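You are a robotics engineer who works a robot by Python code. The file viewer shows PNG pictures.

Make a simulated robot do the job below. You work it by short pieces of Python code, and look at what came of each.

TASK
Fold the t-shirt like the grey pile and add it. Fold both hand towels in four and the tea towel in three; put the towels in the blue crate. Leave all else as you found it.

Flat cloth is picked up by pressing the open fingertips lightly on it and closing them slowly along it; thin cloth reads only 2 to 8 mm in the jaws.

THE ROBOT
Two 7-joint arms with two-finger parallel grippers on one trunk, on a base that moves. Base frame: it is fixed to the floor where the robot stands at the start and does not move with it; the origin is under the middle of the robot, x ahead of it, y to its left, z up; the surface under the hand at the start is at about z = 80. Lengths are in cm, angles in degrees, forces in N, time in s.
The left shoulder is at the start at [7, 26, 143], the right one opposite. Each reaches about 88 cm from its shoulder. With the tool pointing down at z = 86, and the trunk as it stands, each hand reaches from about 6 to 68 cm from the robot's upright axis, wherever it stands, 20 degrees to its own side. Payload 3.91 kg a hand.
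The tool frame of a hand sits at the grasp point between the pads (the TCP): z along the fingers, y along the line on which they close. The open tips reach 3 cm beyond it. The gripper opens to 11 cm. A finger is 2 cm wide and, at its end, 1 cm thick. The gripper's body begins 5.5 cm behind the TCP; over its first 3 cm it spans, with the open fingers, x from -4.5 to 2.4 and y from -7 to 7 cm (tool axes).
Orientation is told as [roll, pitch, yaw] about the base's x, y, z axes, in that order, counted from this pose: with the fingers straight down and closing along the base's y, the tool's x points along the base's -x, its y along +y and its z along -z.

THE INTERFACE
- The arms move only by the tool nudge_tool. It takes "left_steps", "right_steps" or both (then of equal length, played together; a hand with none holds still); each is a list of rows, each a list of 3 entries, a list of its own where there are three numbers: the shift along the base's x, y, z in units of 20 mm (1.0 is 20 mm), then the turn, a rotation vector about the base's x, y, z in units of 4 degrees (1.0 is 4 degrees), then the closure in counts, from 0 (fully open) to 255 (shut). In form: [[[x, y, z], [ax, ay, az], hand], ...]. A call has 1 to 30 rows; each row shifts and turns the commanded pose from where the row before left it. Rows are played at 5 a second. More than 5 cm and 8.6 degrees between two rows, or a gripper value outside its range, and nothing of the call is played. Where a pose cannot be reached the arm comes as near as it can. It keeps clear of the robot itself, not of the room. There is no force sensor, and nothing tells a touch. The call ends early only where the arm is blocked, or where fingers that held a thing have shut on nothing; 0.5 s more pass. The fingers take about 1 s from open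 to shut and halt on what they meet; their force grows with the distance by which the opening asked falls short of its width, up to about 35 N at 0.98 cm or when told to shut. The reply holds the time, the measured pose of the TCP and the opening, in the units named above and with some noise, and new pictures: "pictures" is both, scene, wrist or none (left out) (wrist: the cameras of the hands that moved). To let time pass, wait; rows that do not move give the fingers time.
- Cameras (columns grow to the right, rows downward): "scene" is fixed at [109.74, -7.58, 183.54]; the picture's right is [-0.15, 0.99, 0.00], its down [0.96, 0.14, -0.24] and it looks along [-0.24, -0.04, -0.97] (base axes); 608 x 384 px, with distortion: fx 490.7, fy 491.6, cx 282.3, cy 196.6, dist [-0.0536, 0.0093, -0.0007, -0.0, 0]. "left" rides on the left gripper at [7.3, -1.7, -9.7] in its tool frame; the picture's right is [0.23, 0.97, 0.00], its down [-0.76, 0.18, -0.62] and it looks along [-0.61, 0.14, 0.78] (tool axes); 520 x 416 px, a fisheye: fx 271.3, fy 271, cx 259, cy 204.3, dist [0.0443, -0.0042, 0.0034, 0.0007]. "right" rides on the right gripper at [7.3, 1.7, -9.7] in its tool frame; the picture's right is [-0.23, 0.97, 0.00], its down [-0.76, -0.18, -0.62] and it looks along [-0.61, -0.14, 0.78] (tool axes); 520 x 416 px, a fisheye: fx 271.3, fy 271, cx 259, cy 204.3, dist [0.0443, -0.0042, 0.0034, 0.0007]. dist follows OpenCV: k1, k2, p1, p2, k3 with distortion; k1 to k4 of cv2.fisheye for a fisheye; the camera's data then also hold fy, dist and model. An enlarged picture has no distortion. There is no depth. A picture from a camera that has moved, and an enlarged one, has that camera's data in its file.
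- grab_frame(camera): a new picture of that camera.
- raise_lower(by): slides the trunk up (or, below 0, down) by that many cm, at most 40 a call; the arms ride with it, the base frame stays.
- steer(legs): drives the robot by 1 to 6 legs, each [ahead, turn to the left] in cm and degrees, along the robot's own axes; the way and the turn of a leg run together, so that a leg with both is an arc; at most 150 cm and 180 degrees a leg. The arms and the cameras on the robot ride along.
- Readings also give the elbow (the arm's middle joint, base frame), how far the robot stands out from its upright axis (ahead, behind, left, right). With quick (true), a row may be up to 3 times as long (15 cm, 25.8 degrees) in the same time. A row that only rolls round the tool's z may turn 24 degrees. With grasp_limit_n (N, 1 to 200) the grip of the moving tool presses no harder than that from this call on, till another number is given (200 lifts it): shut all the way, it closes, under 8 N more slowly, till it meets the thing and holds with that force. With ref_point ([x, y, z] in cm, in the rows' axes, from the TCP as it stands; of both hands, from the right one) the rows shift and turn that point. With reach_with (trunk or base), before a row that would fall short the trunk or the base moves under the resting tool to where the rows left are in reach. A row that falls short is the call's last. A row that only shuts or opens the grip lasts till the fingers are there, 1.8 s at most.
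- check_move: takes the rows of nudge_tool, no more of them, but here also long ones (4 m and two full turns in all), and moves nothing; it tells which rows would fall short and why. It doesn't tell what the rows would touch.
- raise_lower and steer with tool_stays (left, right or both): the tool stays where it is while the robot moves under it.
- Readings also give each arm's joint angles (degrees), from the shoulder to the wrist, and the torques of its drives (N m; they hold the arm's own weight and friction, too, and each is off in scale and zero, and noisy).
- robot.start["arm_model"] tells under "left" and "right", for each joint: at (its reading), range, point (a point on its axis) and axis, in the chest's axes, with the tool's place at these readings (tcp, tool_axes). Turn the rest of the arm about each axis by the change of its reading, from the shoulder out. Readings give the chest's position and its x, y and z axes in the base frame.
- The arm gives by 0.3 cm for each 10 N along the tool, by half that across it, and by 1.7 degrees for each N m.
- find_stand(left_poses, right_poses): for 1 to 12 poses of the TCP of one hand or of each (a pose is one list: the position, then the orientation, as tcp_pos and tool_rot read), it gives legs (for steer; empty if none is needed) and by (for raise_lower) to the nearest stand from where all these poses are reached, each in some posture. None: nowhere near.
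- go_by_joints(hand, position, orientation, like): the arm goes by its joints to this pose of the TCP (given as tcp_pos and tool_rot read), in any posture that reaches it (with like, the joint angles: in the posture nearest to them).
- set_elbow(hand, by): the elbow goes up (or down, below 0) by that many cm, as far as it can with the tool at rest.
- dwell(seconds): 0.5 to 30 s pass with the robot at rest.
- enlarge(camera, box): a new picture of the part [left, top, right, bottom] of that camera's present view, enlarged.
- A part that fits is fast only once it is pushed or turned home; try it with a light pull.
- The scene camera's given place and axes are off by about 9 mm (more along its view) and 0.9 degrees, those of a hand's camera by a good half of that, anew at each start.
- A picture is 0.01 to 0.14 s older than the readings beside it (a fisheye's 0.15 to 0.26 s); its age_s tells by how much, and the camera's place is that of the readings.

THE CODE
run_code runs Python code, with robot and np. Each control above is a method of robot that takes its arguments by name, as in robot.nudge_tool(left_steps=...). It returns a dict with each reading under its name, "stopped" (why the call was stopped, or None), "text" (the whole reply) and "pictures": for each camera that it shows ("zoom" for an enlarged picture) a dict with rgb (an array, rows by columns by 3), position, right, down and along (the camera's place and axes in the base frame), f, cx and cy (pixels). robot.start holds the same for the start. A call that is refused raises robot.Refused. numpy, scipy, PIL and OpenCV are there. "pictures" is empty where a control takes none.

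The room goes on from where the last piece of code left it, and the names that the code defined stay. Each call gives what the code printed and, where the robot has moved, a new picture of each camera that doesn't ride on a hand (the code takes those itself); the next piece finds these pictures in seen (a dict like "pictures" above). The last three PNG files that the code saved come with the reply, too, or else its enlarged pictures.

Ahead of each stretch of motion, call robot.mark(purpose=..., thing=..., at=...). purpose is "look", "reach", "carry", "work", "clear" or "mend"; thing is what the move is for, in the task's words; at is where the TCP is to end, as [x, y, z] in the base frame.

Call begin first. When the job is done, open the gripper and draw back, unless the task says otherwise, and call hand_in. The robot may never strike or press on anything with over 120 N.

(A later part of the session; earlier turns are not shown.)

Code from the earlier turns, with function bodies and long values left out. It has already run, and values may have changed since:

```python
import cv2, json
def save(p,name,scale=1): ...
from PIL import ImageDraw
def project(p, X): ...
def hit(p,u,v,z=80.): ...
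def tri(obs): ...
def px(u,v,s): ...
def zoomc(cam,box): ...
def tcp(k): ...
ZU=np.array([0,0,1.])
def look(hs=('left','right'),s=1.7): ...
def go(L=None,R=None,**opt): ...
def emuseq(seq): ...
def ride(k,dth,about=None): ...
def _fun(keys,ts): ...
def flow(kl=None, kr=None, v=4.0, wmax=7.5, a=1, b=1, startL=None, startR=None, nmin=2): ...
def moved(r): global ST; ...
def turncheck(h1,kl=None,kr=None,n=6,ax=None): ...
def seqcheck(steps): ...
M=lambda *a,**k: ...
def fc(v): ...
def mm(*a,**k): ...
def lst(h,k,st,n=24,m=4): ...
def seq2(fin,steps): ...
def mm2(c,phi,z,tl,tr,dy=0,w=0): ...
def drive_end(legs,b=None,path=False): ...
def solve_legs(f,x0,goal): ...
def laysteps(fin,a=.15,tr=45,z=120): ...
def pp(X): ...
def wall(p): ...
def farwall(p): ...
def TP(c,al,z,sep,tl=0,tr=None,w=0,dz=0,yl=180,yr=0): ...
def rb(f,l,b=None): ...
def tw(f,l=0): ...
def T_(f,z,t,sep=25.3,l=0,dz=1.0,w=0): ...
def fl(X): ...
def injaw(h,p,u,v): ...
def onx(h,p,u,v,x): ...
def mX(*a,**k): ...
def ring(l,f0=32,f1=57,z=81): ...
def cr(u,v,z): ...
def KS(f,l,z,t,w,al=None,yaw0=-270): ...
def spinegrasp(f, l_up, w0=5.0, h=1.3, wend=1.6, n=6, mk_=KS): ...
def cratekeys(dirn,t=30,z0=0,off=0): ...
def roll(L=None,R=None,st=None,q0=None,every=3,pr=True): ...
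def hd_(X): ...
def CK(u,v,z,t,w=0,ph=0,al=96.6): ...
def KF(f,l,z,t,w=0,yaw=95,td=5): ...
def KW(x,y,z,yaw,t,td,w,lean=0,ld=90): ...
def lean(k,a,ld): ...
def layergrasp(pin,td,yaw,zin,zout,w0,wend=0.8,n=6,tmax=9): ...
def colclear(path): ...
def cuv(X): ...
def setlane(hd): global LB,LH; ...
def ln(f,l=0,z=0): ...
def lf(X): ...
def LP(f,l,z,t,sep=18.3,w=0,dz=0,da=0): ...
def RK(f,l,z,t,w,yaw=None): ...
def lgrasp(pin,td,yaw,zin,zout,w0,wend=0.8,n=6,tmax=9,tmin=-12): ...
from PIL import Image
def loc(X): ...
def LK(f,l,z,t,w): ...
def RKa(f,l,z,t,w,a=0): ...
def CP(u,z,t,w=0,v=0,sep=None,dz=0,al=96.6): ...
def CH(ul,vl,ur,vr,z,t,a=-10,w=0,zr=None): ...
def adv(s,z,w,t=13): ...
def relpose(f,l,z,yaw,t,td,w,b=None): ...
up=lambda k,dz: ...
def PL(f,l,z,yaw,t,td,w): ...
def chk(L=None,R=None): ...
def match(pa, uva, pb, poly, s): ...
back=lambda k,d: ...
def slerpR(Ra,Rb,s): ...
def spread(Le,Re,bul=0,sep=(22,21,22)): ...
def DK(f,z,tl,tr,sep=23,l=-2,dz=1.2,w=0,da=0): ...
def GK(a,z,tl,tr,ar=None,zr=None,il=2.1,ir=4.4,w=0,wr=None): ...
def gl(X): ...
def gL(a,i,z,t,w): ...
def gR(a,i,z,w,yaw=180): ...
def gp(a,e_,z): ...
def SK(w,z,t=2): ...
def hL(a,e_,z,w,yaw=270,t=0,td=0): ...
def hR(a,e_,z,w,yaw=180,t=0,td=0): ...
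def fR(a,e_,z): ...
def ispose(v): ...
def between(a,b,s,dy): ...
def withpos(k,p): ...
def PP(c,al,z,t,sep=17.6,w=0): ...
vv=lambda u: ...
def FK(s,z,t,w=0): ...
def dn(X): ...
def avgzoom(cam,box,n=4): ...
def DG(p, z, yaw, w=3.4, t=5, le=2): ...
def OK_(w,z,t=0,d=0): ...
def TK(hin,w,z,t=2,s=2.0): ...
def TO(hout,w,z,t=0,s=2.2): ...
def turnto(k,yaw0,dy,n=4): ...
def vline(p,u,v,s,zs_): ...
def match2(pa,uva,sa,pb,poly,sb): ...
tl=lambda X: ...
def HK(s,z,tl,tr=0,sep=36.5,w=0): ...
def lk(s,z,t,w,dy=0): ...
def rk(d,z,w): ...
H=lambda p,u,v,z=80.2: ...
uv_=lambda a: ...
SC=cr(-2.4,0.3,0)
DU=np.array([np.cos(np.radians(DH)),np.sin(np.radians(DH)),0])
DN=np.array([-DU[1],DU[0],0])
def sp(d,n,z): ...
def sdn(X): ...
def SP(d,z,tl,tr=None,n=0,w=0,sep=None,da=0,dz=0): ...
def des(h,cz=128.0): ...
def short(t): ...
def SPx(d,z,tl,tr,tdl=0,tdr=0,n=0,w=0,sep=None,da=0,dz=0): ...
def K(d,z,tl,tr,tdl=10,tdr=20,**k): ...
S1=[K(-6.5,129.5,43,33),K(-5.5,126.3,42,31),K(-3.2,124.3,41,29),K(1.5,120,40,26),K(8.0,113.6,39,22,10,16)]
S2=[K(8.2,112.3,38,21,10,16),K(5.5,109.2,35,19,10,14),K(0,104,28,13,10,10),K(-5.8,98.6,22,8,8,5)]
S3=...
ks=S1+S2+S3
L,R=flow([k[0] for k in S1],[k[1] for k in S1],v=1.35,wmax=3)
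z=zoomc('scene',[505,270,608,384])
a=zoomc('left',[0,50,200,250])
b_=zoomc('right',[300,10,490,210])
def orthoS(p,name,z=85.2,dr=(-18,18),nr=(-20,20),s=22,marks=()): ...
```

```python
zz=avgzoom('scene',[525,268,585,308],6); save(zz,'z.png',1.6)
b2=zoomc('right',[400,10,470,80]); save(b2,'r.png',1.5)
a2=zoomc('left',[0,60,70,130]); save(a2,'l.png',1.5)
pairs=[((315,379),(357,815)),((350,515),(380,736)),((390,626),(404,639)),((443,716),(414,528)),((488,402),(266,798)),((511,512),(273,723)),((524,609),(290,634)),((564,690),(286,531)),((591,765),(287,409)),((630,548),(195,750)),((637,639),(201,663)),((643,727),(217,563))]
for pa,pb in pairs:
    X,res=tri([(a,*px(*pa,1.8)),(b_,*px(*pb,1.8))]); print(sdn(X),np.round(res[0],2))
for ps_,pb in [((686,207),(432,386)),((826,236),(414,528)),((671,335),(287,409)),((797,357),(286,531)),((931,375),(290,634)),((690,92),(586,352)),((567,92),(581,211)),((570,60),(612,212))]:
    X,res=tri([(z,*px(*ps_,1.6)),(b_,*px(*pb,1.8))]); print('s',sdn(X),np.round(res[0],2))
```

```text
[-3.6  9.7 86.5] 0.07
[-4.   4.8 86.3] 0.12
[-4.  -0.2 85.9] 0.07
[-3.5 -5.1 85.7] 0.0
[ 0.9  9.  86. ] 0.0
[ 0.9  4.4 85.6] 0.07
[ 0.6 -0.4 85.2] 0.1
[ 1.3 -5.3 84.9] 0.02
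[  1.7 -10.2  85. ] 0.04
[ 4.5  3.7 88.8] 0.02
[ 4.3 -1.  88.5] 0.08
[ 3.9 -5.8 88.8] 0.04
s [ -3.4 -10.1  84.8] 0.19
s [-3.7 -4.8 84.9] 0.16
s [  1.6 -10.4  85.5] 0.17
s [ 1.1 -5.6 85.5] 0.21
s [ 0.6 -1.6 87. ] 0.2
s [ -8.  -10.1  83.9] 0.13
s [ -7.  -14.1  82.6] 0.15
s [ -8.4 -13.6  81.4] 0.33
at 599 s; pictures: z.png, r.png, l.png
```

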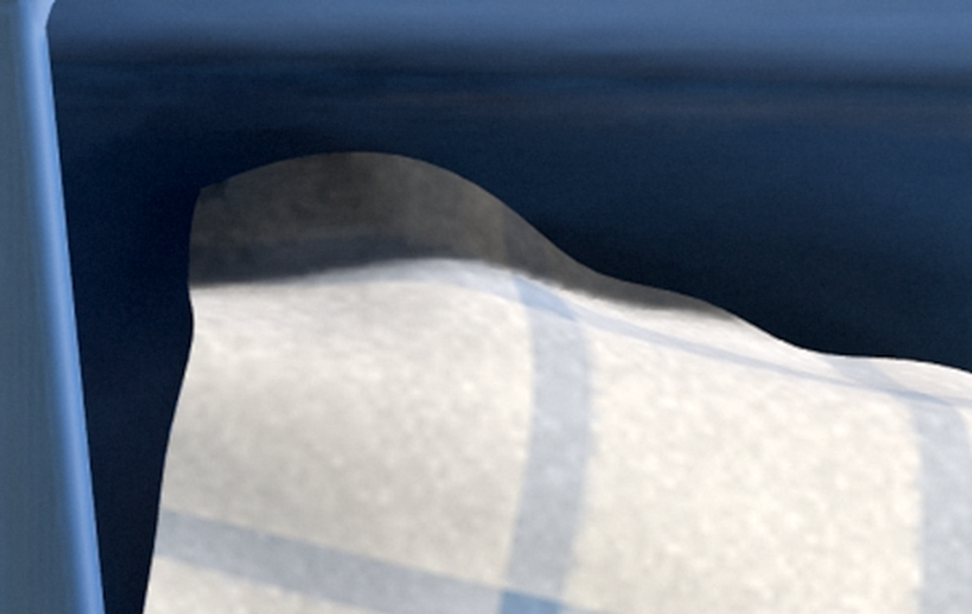

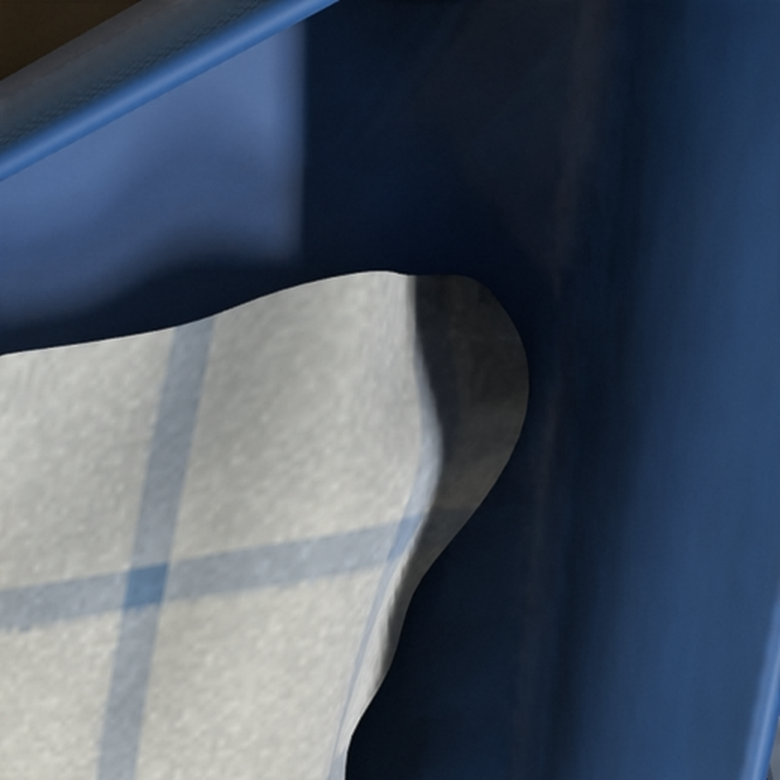

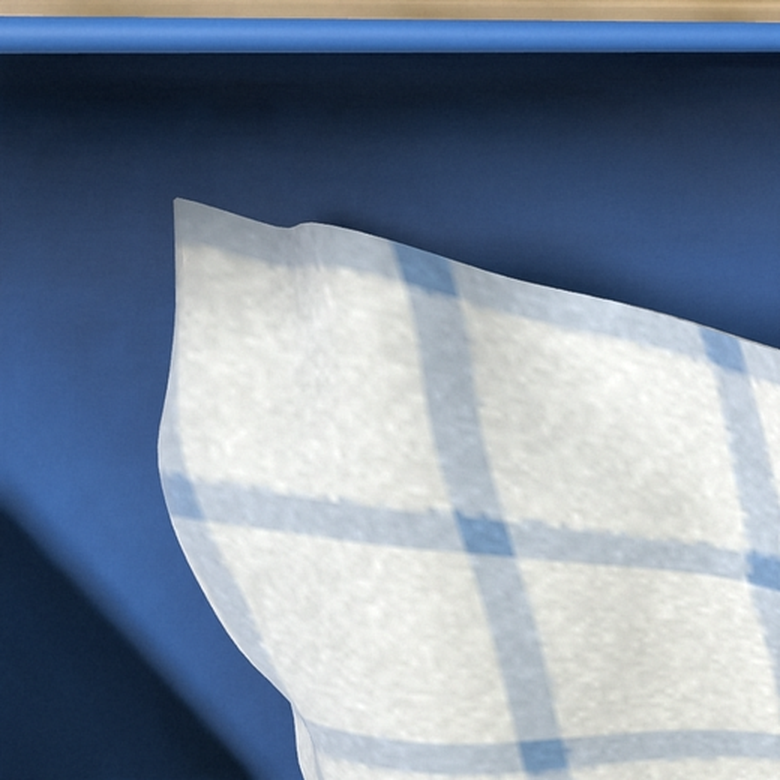

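```python
ks=[K(8.4,119.2,39,24,10,17)]
L,R=flow([k[0] for k in ks],[k[1] for k in ks],v=1.2,wmax=3)
print(len(L),chk(L,R))
robot.mark(purpose='work',thing='tea towel, draw the hem out flat',at=[float(x) for x in tcp(ks[-1][0])])
r=go(L,R)
a=zoomc('left',[0,40,200,240]); b_=zoomc('right',[300,0,490,200]); z=zoomc('scene',[505,270,608,384])
save(a,'l.png',1.7); save(z,'z.png',1.5)
Image.fromarray(np.hstack([orthoS(b_,None,s=16),orthoS(a,None,s=16)])).save('o.png')
```

```text
7 every row is in reach
t 600.8 stopped None base [52.79, 17.83, 29.1] chest z 128.0
  left tip [112.9   69.44 119.45] err [ 0.02  0.12 -0.  ] rot [38.6, 6.1, -94.8] w 0.14 
      q [118.2, 18.7, -122.9, 68.8, -40.8, 14.3, 25.5] elb [70.3, 68.4, 143.9] tq [35.68, -1.49, 9.38, -3.37, 0.93, -0.47, -0.11]
  right tip [109.84  45.04 118.89] err [-0.08  0.14 -0.06] rot [-23.1, -6.6, 84.3] w 0.19 
      q [128.9, -7.0, -123.6, 76.8, -66.7, 22.6, 116.9] elb [94.2, 19.4, 150.0] tq [24.29, 5.75, 4.3, -4.58, -0.25, -0.15, 0.06]
at 601 s; pictures: scene, l.png, z.png, o.png
```

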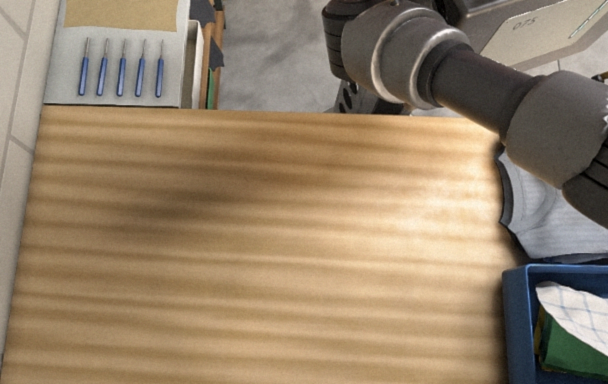

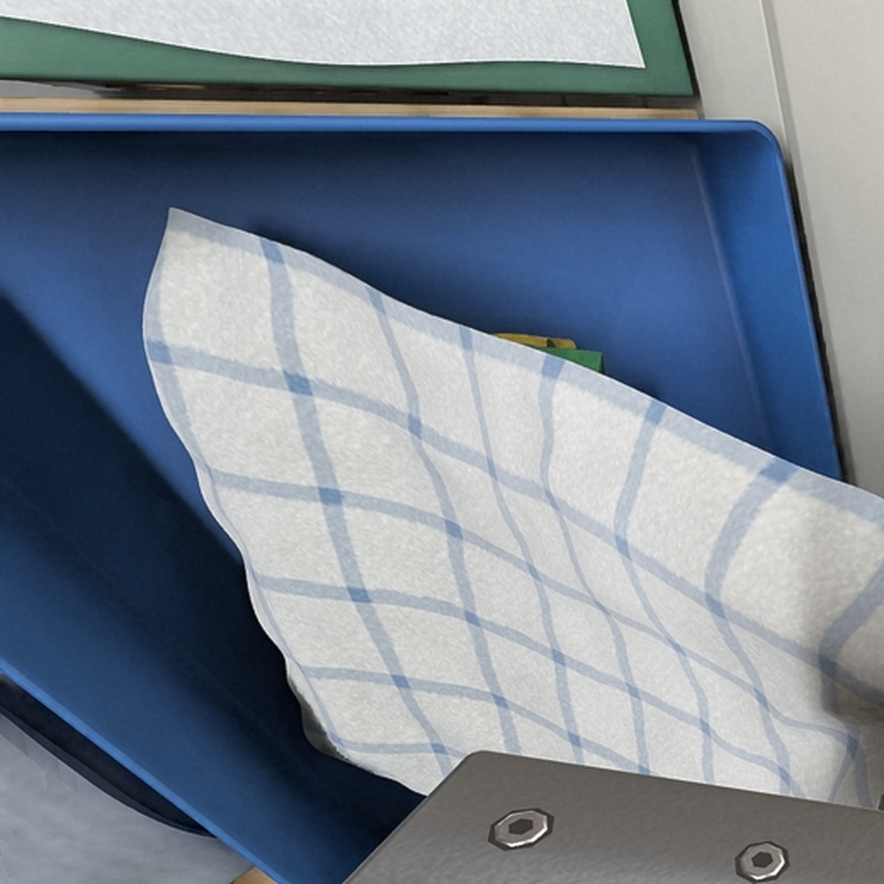

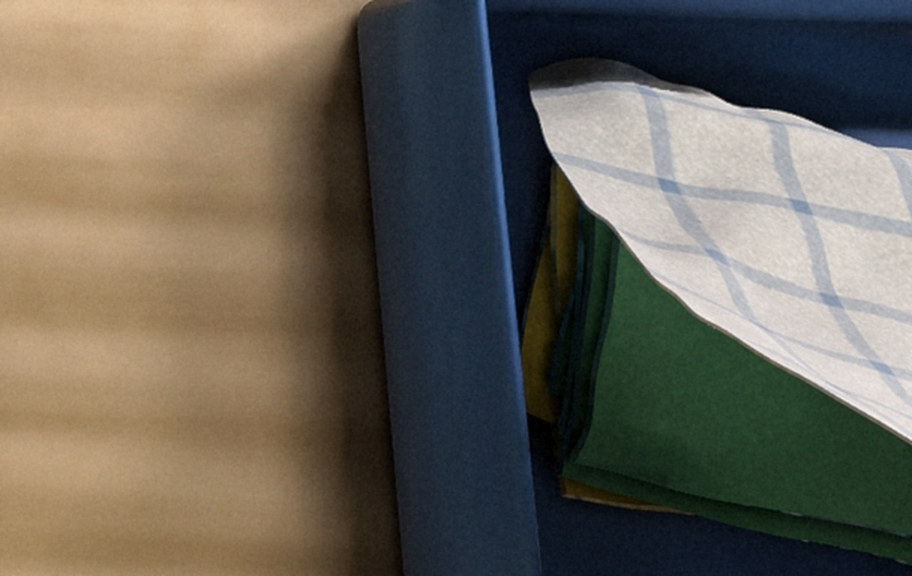

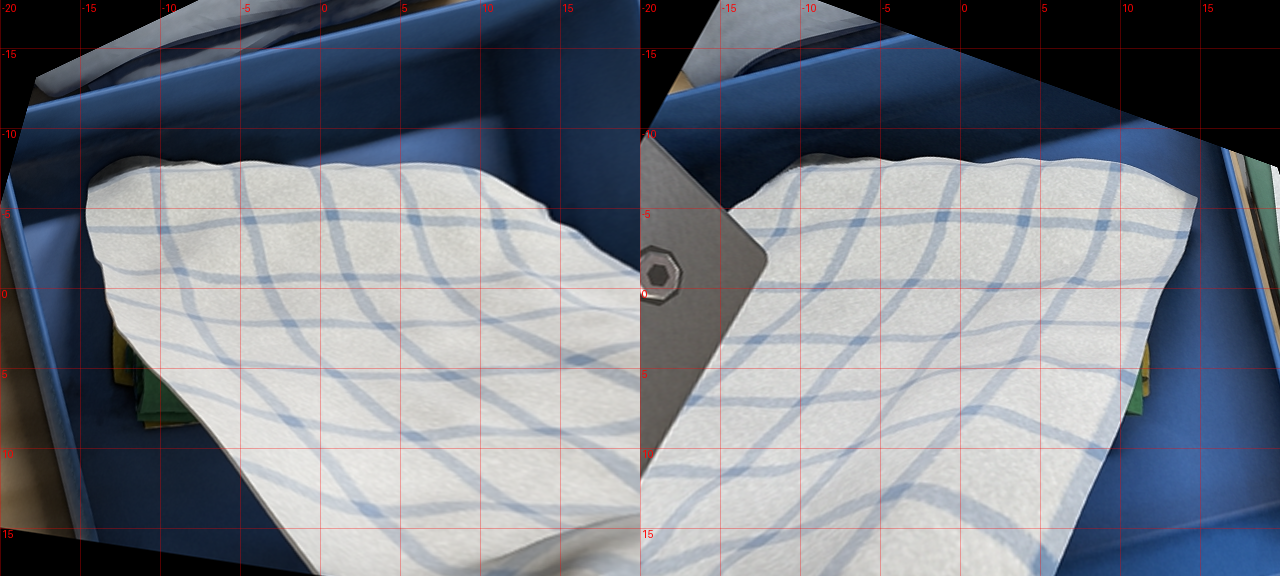

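```python
a3=zoomc('left',[5,70,105,170]); a4=zoomc('left',[10,130,110,230]); b3=zoomc('right',[375,0,475,100]); b4=zoomc('right',[365,80,465,180])
Image.fromarray(np.hstack([a3['rgb'],a4['rgb']]).astype(np.uint8)).resize((1560,780),Image.BICUBIC).save('l.png')
Image.fromarray(np.hstack([b3['rgb'],b4['rgb']]).astype(np.uint8)).resize((1560,780),Image.BICUBIC).save('r.png')
```

```text
at 602 s; pictures: l.png, r.png
```

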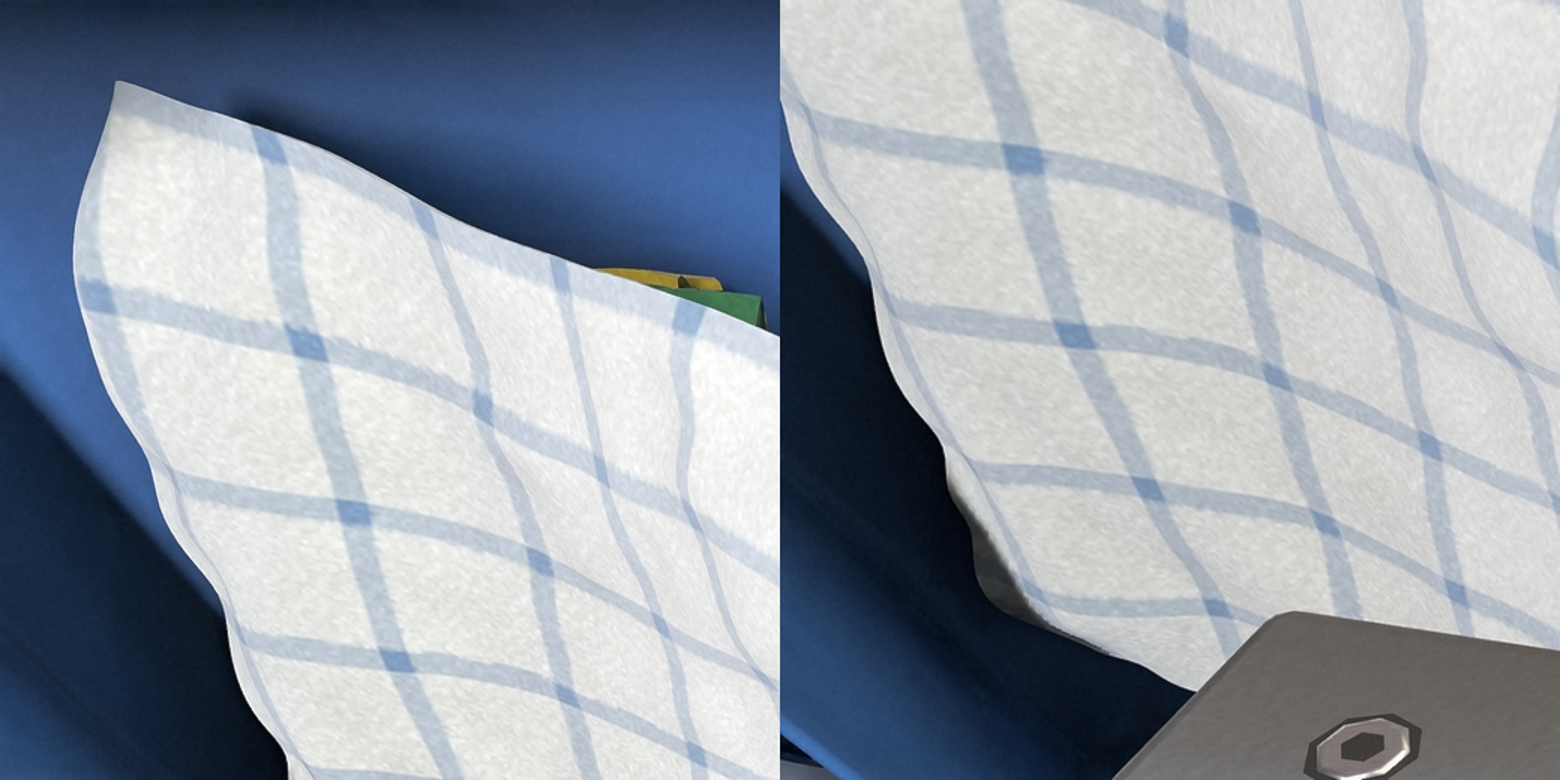

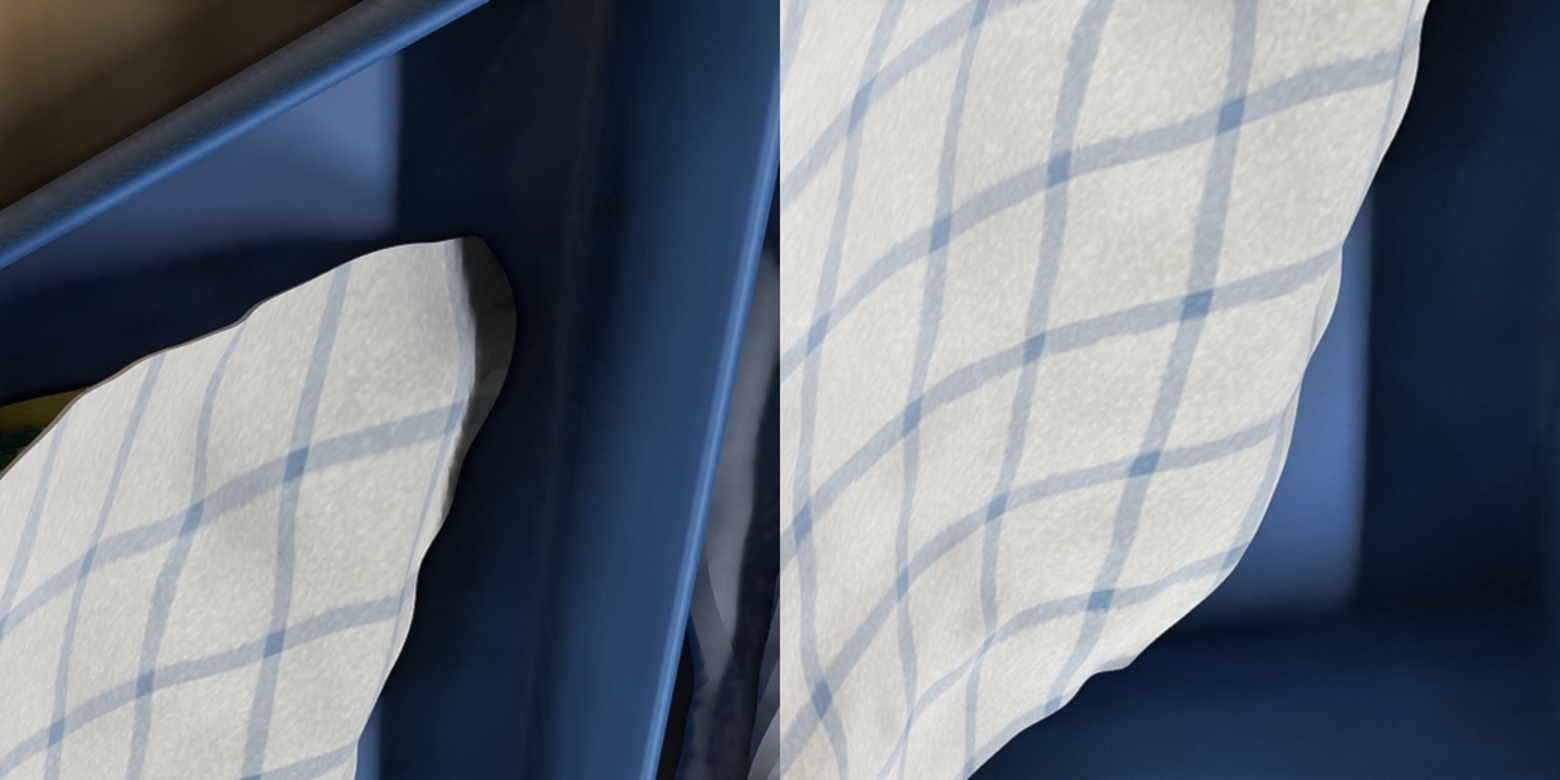

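```python
def oL(u,v): return (a3,*px(u,v,1.5)) if u<780 else (a4,*px(u-780,v,1.5))
def oR(u,v): return (b3,*px(u,v,1.5)) if u<780 else (b4,*px(u-780,v,1.5))
rows_={'s1':[((118,82),(1132,664)),((96,296),(1238,552)),((174,484),(1280,433)),((243,642),(1336,265)),((980,473),(1394,67)),((1040,606),(460,413))],
's2':[((268,145),(1053,704)),((307,343),(1100,600)),((352,512),(1144,463)),((397,661),(1197,304)),((1150,489),(1232,114)),((1217,609),(296,464))],
's3':[((483,407),(990,640)),((539,560),(996,506)),((566,695),(1035,347)),((1325,522),(1059,168))],
's4':[((660,628),(903,580)),((697,752),(912,414)),((1456,592),(940,234))]}
for k,v in rows_.items():
    print(k,[(sdn(tri([oL(*p_),oR(*q_)])[0]).tolist(),round(float(tri([oL(*p_),oR(*q_)])[1][0]),2)) for p_,q_ in v])
```

```text
s1 [([-5.6, 14.7, 84.2], 0.1), ([-7.6, 9.6, 84.6], 0.08), ([-7.6, 4.9, 85.3], 0.12), ([-7.7, -0.1, 85.1], 0.11), ([-7.4, -5.1, 85.2], 0.03), ([-7.5, -10.2, 84.7], 0.02)]
s2 [([-3.1, 14.1, 87.3], 0.11), ([-3.7, 9.4, 87.5], 0.09), ([-4.0, 4.6, 87.2], 0.1), ([-4.3, -0.3, 87.2], 0.05), ([-3.9, -5.2, 87.3], 0.0), ([-3.4, -10.2, 86.8], 0.01)]
s3 [([-0.5, 8.6, 90.7], 0.01), ([-0.1, 4.0, 90.3], 0.07), ([-0.4, -0.8, 89.9], 0.03), ([-0.2, -5.6, 90.3], 0.01)]
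s4 [([2.2, 3.4, 94.8], 0.06), ([2.5, -1.3, 94.1], 0.01), ([2.3, -6.1, 94.6], 0.01)]
at 602 s; pictures: none, as the robot has not moved
```

```python
ks=[K(2.5,121.8,40,26,10,18),K(-2.5,125.5,42,30),K(-4.2,129.8,43,32)]
L,R=flow([k[0] for k in ks],[k[1] for k in ks],v=1.5,wmax=3)
print(len(L),chk(L,R))
robot.mark(purpose='mend',thing='tea towel, free the hem caught over the stack edge',at=[float(x) for x in tcp(ks[-1][0])])
r=go(L,R)
a=zoomc('left',[20,20,200,200]); z=zoomc('scene',[505,255,608,384]); b_=zoomc('right',[310,0,470,160])
save(a,'l.png',1.7); save(z,'z.png',1.6); save(b_,'r.png',1.5)
```

```text
14 every row is in reach
t 604.8 stopped None base [52.79, 17.83, 29.1] chest z 127.99
  left tip [100.34  70.92 130.  ] err [-0.02  0.08 -0.05] rot [42.6, 6.7, -94.0] w 0.14 
      q [135.5, 36.7, -120.2, 94.0, -48.1, 11.9, 29.2] elb [56.6, 73.2, 149.7] tq [28.46, -6.02, 11.41, -2.93, 0.98, -0.56, -0.01]
  right tip [ 97.29  46.56 129.54] err [-0.12  0.14 -0.01] rot [-30.2, -10.2, 85.9] w 0.19 
      q [147.3, -13.7, -114.2, 86.2, -70.2, 29.1, 130.8] elb [83.7, 18.7, 157.7] tq [17.42, 9.61, 2.14, -4.0, -0.51, -0.41, 0.03]
at 605 s; pictures: scene, l.png, z.png, r.png
```

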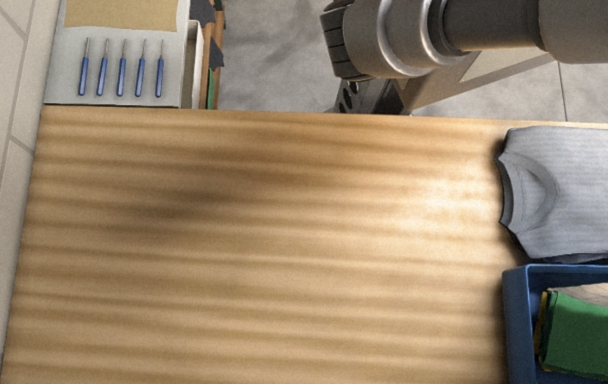

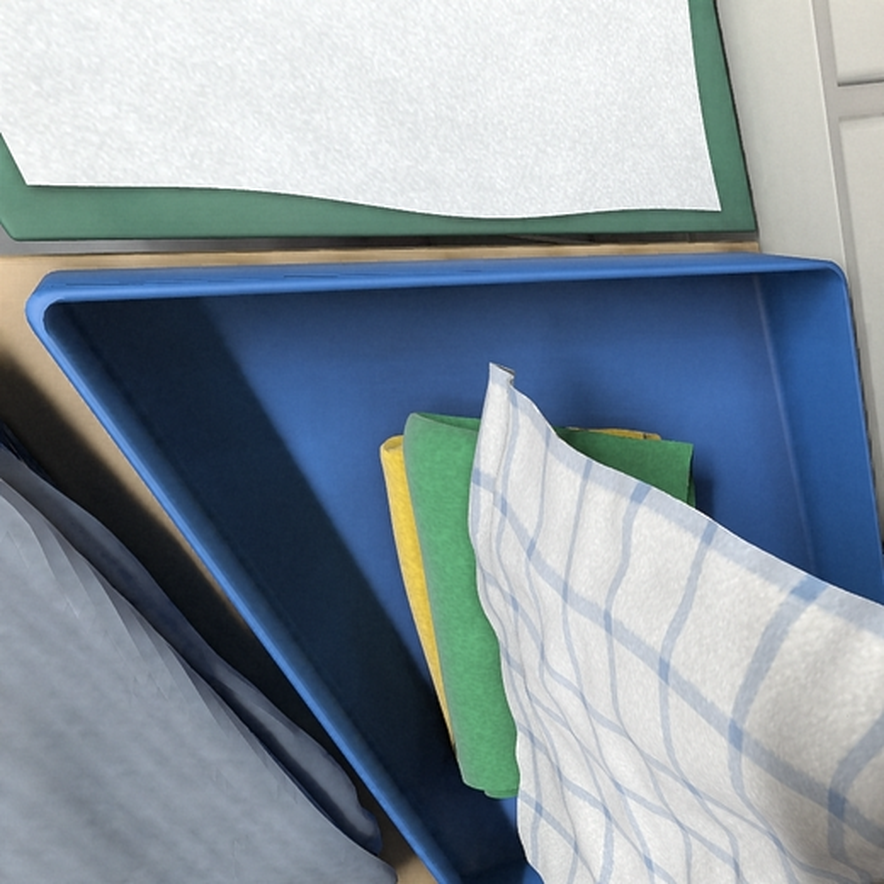

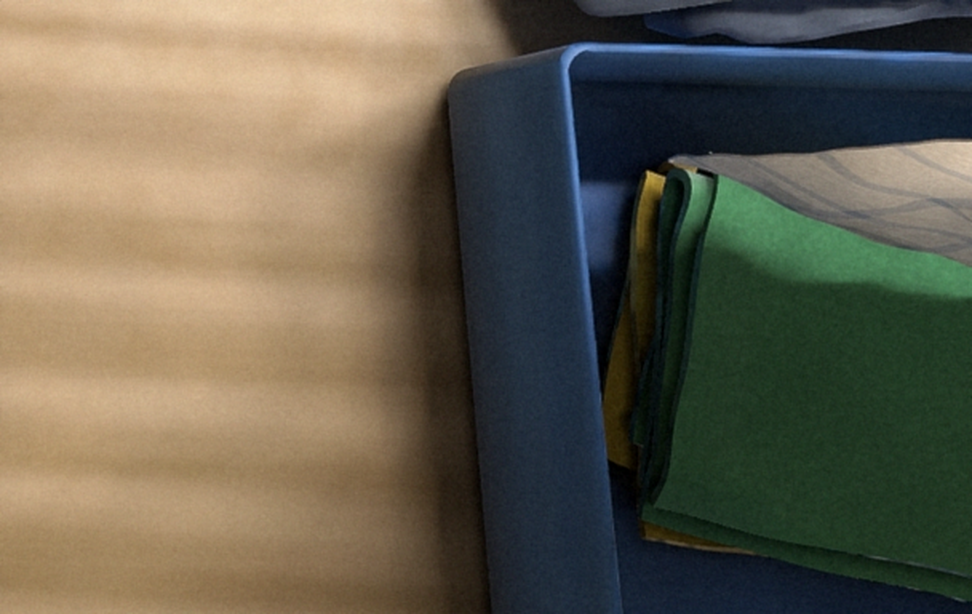

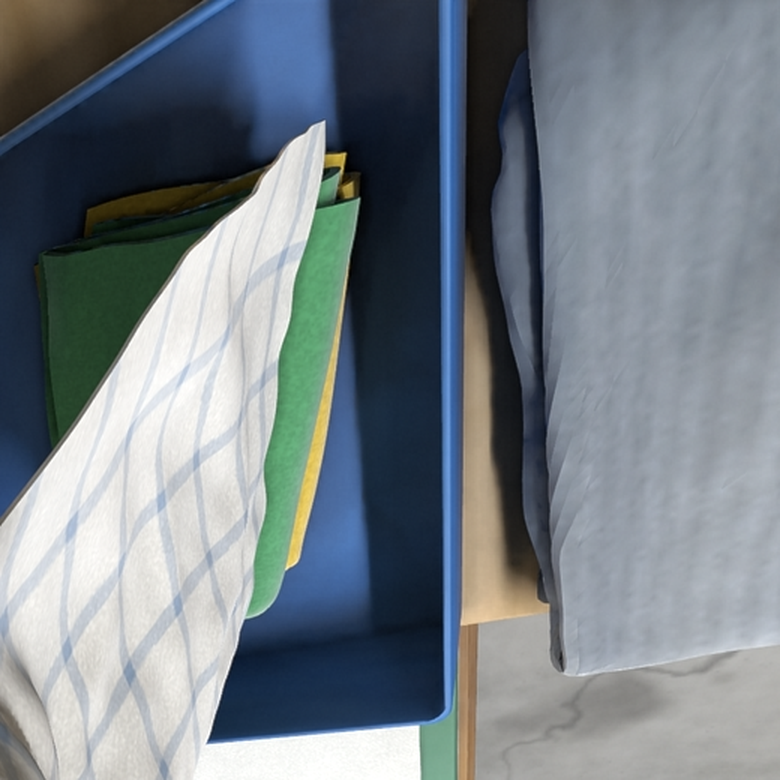

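```python
X,res=tri([(z,*px(668,161,1.6)),(b_,*px(325,121,1.5))]); print('right hem corner',sdn(X),np.round(res,2))
a3=zoomc('left',[55,55,145,145]); a4=zoomc('left',[55,130,145,220]); b3=zoomc('right',[345,0,435,90]); b4=zoomc('right',[335,70,425,160])
Image.fromarray(np.hstack([a3['rgb'],a4['rgb']]).astype(np.uint8)).resize((1560,780),Image.BICUBIC).save('l.png')
Image.fromarray(np.hstack([b3['rgb'],b4['rgb']]).astype(np.uint8)).resize((1560,780),Image.BICUBIC).save('r.png')
zz=avgzoom('scene',[535,270,608,318],6); save(zz,'z.png',1.6)
```

```text
right hem corner [ -6.2 -14.4  88. ] [0.13 0.13]
at 606 s; pictures: l.png, r.png, z.png
```

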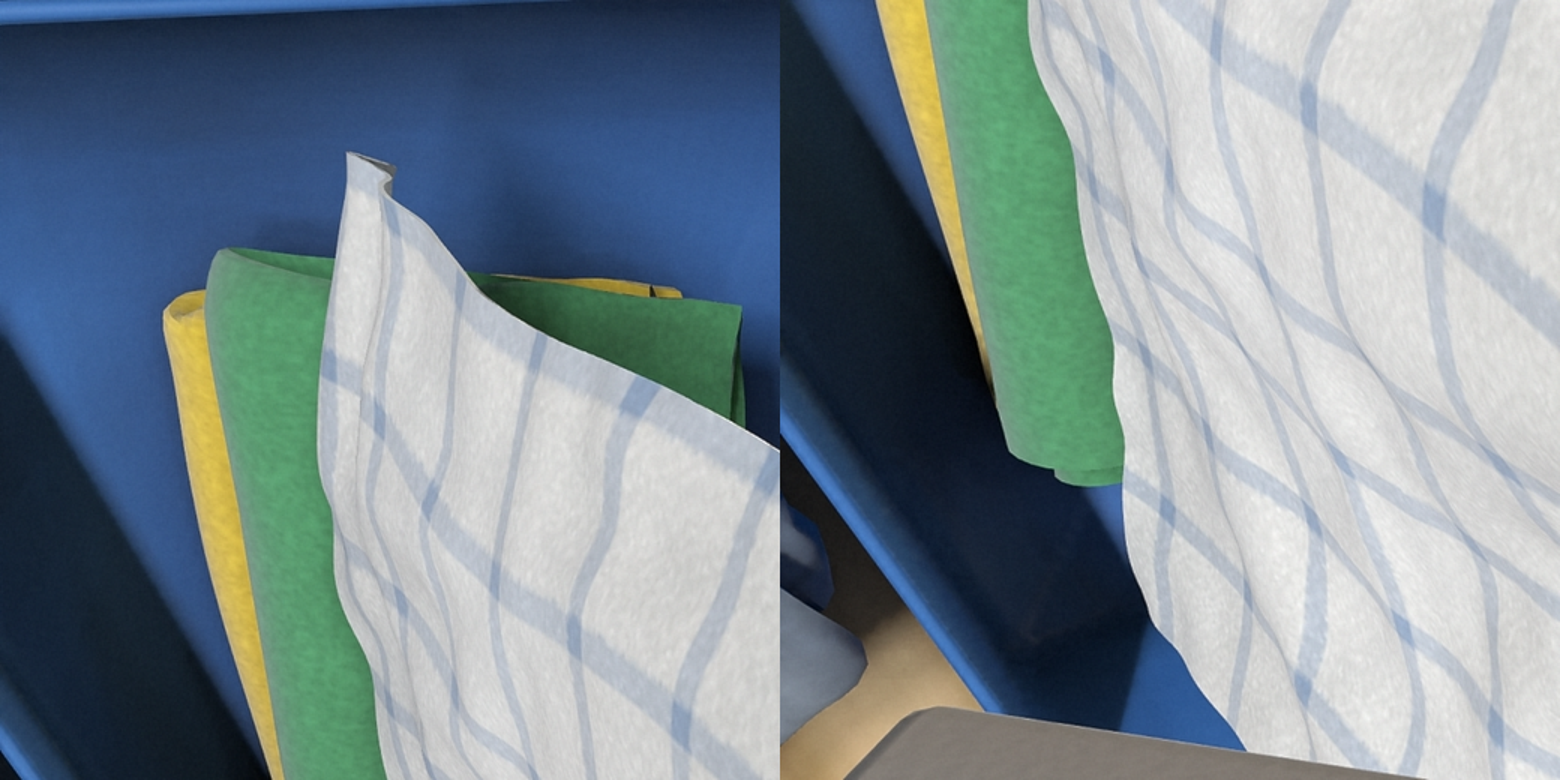

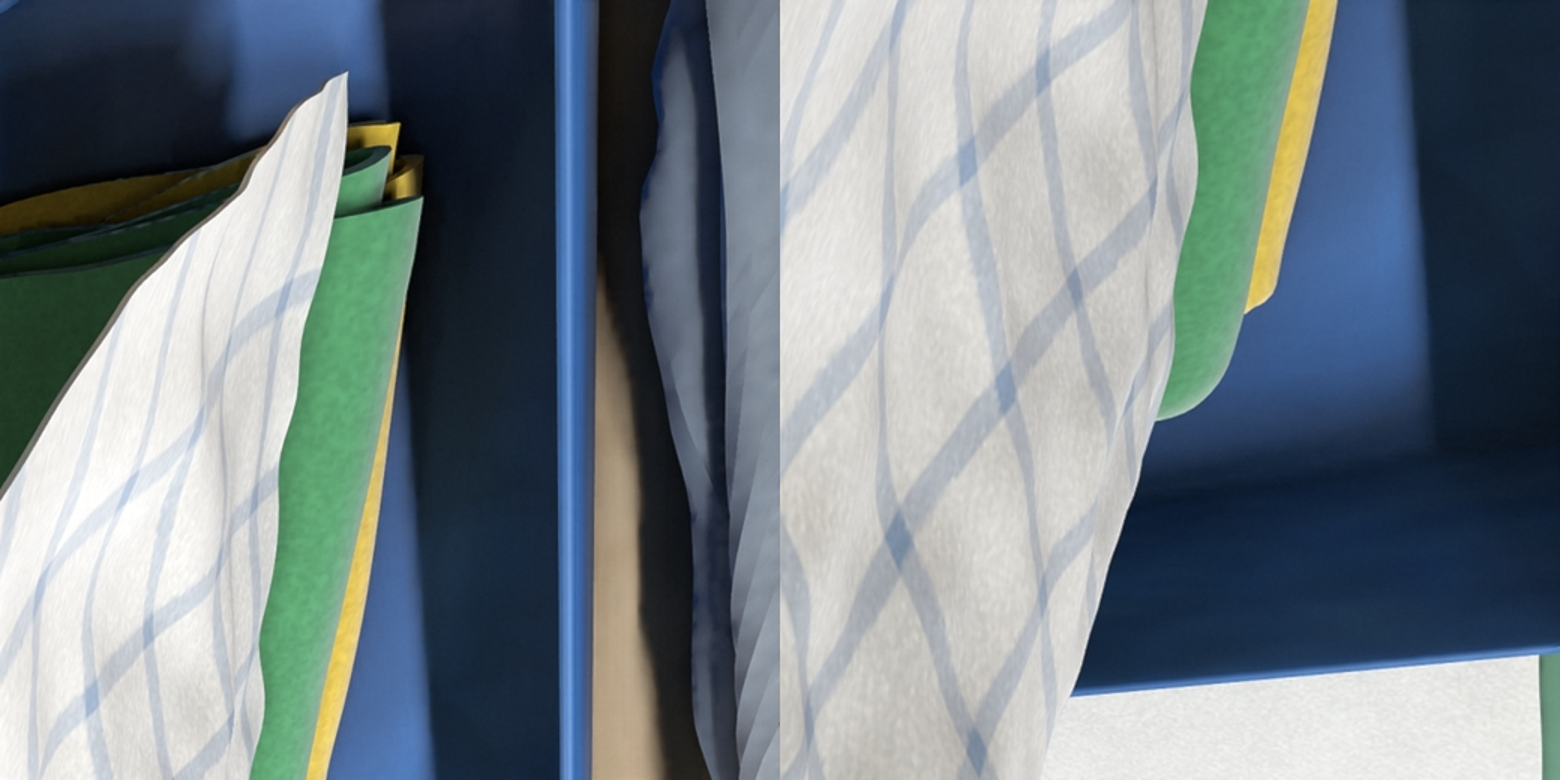

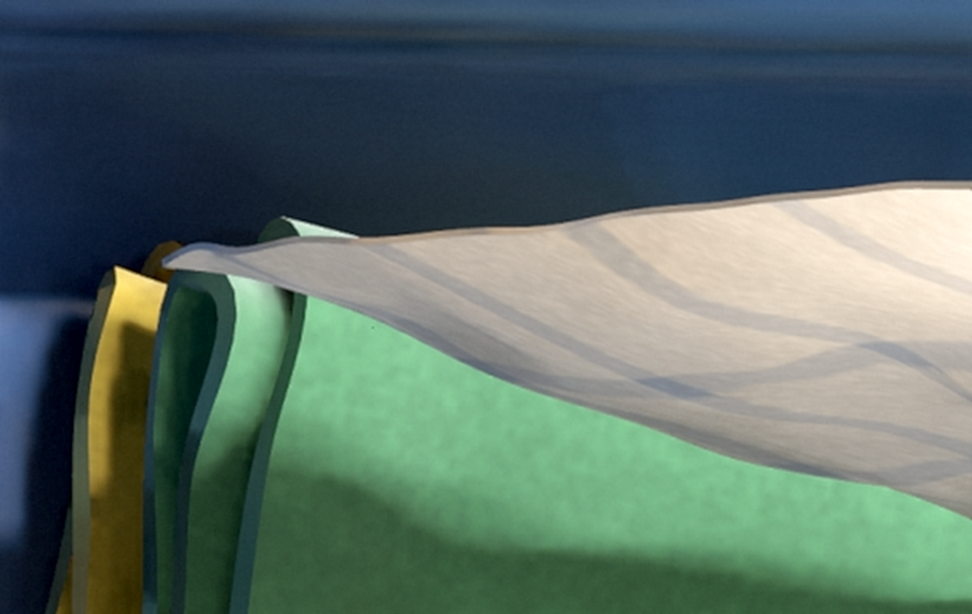

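```python
for p_,q_ in [((1124,470),(320,277)),((1115,333),(279,474)),((378,680),(262,712)),((335,535),(1186,215)),((335,535),(1172,310)),((322,362),(1172,310)),((1008,452),(420,197)),((228,248),(1190,412)),((165,315),(1272,298))]:
    X,res=tri([oL(*p_),oR(*q_)]); print(sdn(X),np.round(res[0],2))
print([sdn(hit(*oL(u,v),z=88)).tolist() for u,v in((347,153),(322,362),(318,450),(335,535),(338,600),(378,680),(1115,333),(1124,470),(1150,620))])
print('near edge',[sdn(hit(*oL(u,v),z=85)).tolist() for u,v in((206,280),(222,450),(248,620),(272,770),(975,300),(1008,452))])
```

```text
[-5.5 -9.9 87.3] 0.02
[-5.1 -5.2 87.9] 0.01
[-5.7  0.9 90.8] 0.06
[-5.2  4.  86.5] 0.04
[-5.7  4.9 89.9] 0.16
[-4.5  8.4 83.8] 0.27
[ -7.6 -10.5  83.8] 0.11
[-5.9 11.3 84.5] 0.17
[-7.4  9.  81.9] 0.1
[[-3.5, 14.4, 88.0], [-5.0, 9.1, 88.0], [-5.5, 6.8, 88.0], [-5.5, 4.4, 88.0], [-5.8, 2.5, 88.0], [-5.2, -0.1, 88.0], [-5.2, -5.2, 88.0], [-5.6, -9.5, 88.0], [-5.7, -14.9, 88.0]]
near edge [[-6.8, 10.5, 85.0], [-7.3, 6.0, 85.0], [-7.7, 1.0, 85.0], [-8.0, -3.9, 85.0], [-7.8, -5.0, 85.0], [-7.9, -9.9, 85.0]]
at 606 s; pictures: none, as the robot has not moved
```

```python
S1=[K(-4.4,128.3,43,31),K(-3.7,127.2,42,30),K(-1.2,125.7,42,29),K(3.3,121.6,41,26),K(9.7,114.6,40,23,10,16)]
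L,R=flow([k[0] for k in S1],[k[1] for k in S1],v=1.3,wmax=3)
print(len(L),chk(L,R)); print([tuple(sdn((a[0]+b[0])/2)[[0,2]].tolist()) for a,b in zip(L,R)])
robot.mark(purpose='work',thing='tea towel, lay the first third in the crate',at=[float(x) for x in tcp(S1[-1][0])])
r=go(L,R)
a=zoomc('left',[0,50,200,250]); b_=zoomc('right',[300,10,490,210]); z=zoomc('scene',[505,270,608,384])
save(a,'l.png',1.7); save(z,'z.png',1.5)
Image.fromarray(np.hstack([orthoS(b_,None,s=16),orthoS(a,None,s=16)])).save('o.png')
```

```text
19 every row is in reach
[(-4.3, 129.5), (-4.4, 128.6), (-4.0, 127.5), (-3.0, 126.7), (-1.9, 126.1), (-0.8, 125.4), (0.2, 124.6), (1.1, 123.8), (2.0, 122.9), (2.9, 122.0), (3.8, 121.1), (4.7, 120.2), (5.6, 119.3), (6.4, 118.4), (7.3, 117.4), (8.1, 116.5), (9.0, 115.5), (9.5, 114.8), (9.7, 114.6)]
t 610.5 stopped None base [52.79, 17.83, 29.1] chest z 127.99
  left tip [114.11  69.18 114.8 ] err [-0.05  0.01 -0.05] rot [39.7, 6.2, -94.8] w 0.14 
      q [112.8, 18.7, -121.9, 68.7, -37.8, 9.4, 24.3] elb [71.5, 69.1, 140.7] tq [36.93, -1.02, 10.35, -2.86, 1.06, -0.64, -0.05]
  right tip [111.15  44.85 114.37] err [-0.06  0.1   0.02] rot [-22.4, -6.2, 84.4] w 0.19 
      q [124.5, -6.7, -126.2, 77.2, -63.5, 19.4, 117.8] elb [95.8, 20.0, 147.6] tq [23.54, 5.26, 4.44, -3.14, -0.15, -0.27, 0.09]
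at 611 s; pictures: scene, l.png, z.png, o.png
```

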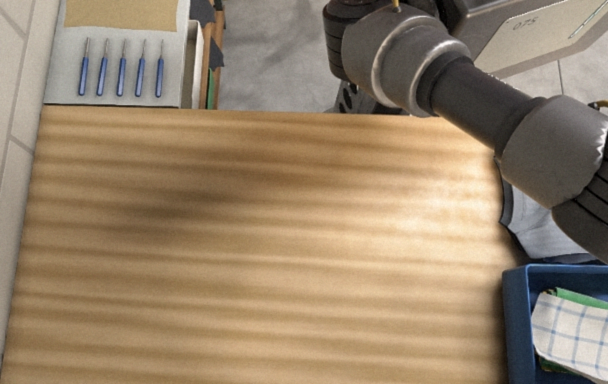

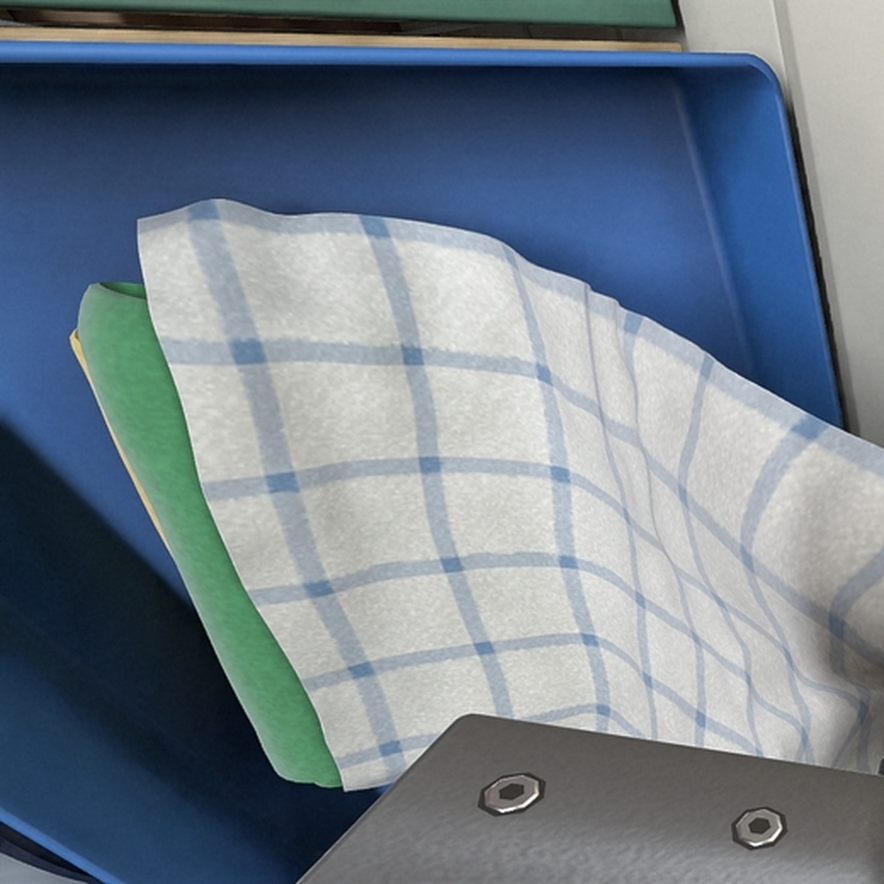

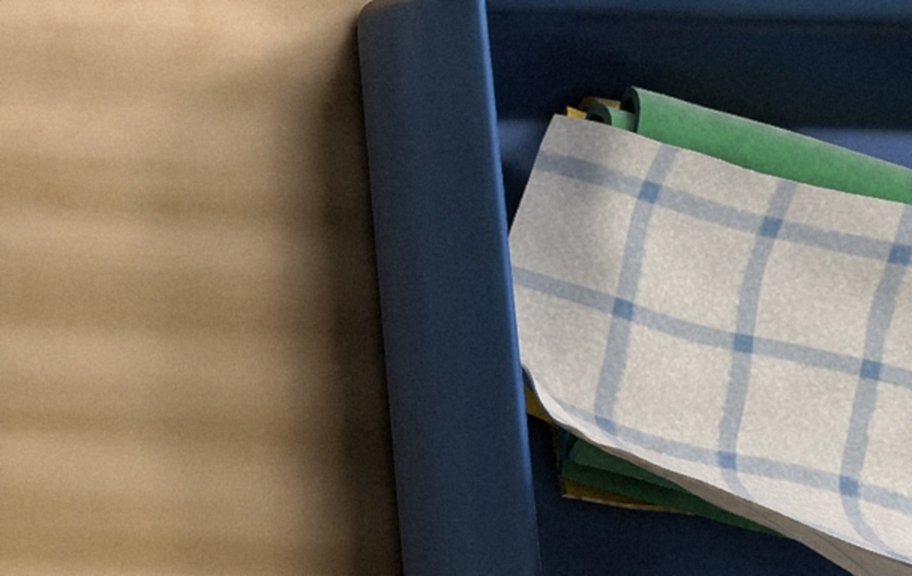

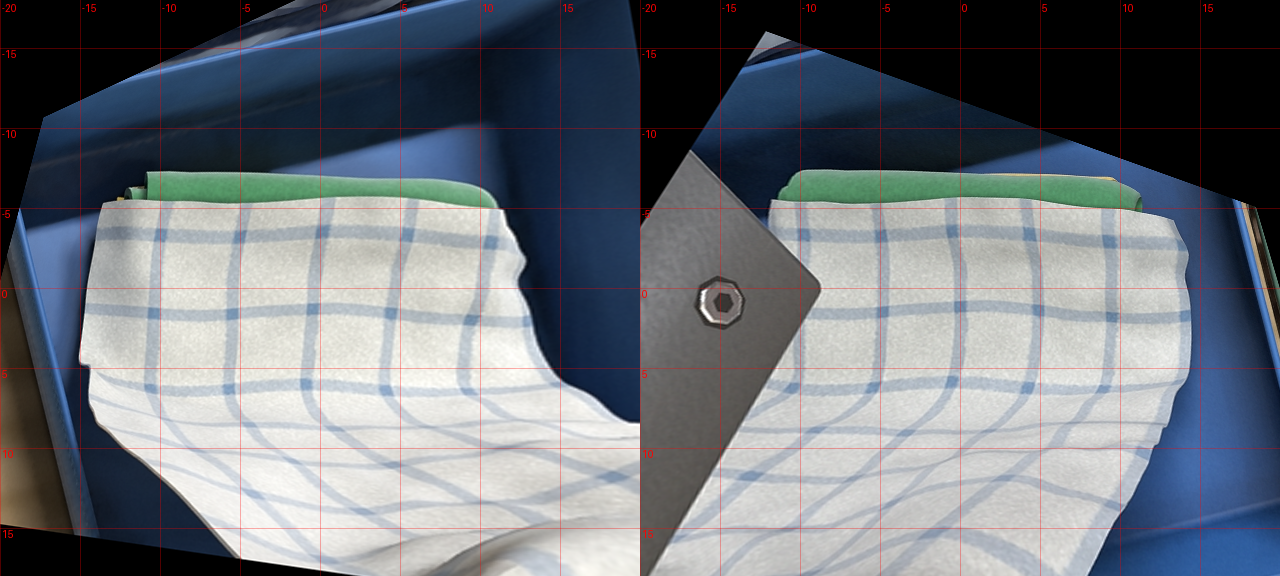

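```python
S2=[K(9.4,113.2,39,22,10,16),K(7.2,111,37,20,10,14),K(1.2,105.2,30,14,10,10),K(-4.6,99.9,23,8,8,5)]
L,R=flow([k[0] for k in S2],[k[1] for k in S2],v=1.35,wmax=3)
print(len(L),chk(L,R)); print([tuple(sdn((a[0]+b[0])/2)[[0,2]].tolist()) for a,b in zip(L,R)])
robot.mark(purpose='work',thing='tea towel, fold the second third back',at=[float(x) for x in tcp(S2[-1][0])])
r=go(L,R)
P=look(); z=zoomc('scene',[505,270,608,384]); save(z,'z.png',1.5)
```

```text
17 every row is in reach
[(9.7, 114.3), (9.5, 113.3), (8.7, 112.3), (7.6, 111.3), (6.6, 110.4), (5.6, 109.4), (4.6, 108.4), (3.5, 107.4), (2.5, 106.5), (1.5, 105.5), (0.5, 104.5), (-0.5, 103.6), (-1.6, 102.6), (-2.6, 101.7), (-3.6, 100.8), (-4.4, 100.1), (-4.6, 99.9)]
t 615.7 stopped None base [52.79, 17.83, 29.1] chest z 128.07
  left tip [ 99.91  70.91 100.14] err [-0.06  0.02 -0.01] rot [23.1, 3.0, -96.2] w 0.14 
      q [106.8, 30.2, -124.9, 87.4, -43.9, 4.0, 23.8] elb [66.7, 74.7, 136.2] tq [33.57, -1.95, 10.63, -1.92, 0.58, -0.35, -0.04]
  right tip [96.93 46.6  99.66] err [-0.08  0.13  0.01] rot [-8.2, -0.6, 83.1] w 0.19 
      q [109.8, -13.2, -120.6, 82.4, -62.6, 17.0, 131.5] elb [96.2, 25.2, 138.8] tq [23.23, 4.83, 6.27, -1.34, -0.02, 0.02, 0.13]
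at 616 s; pictures: scene, l.png, r.png, z.png
```

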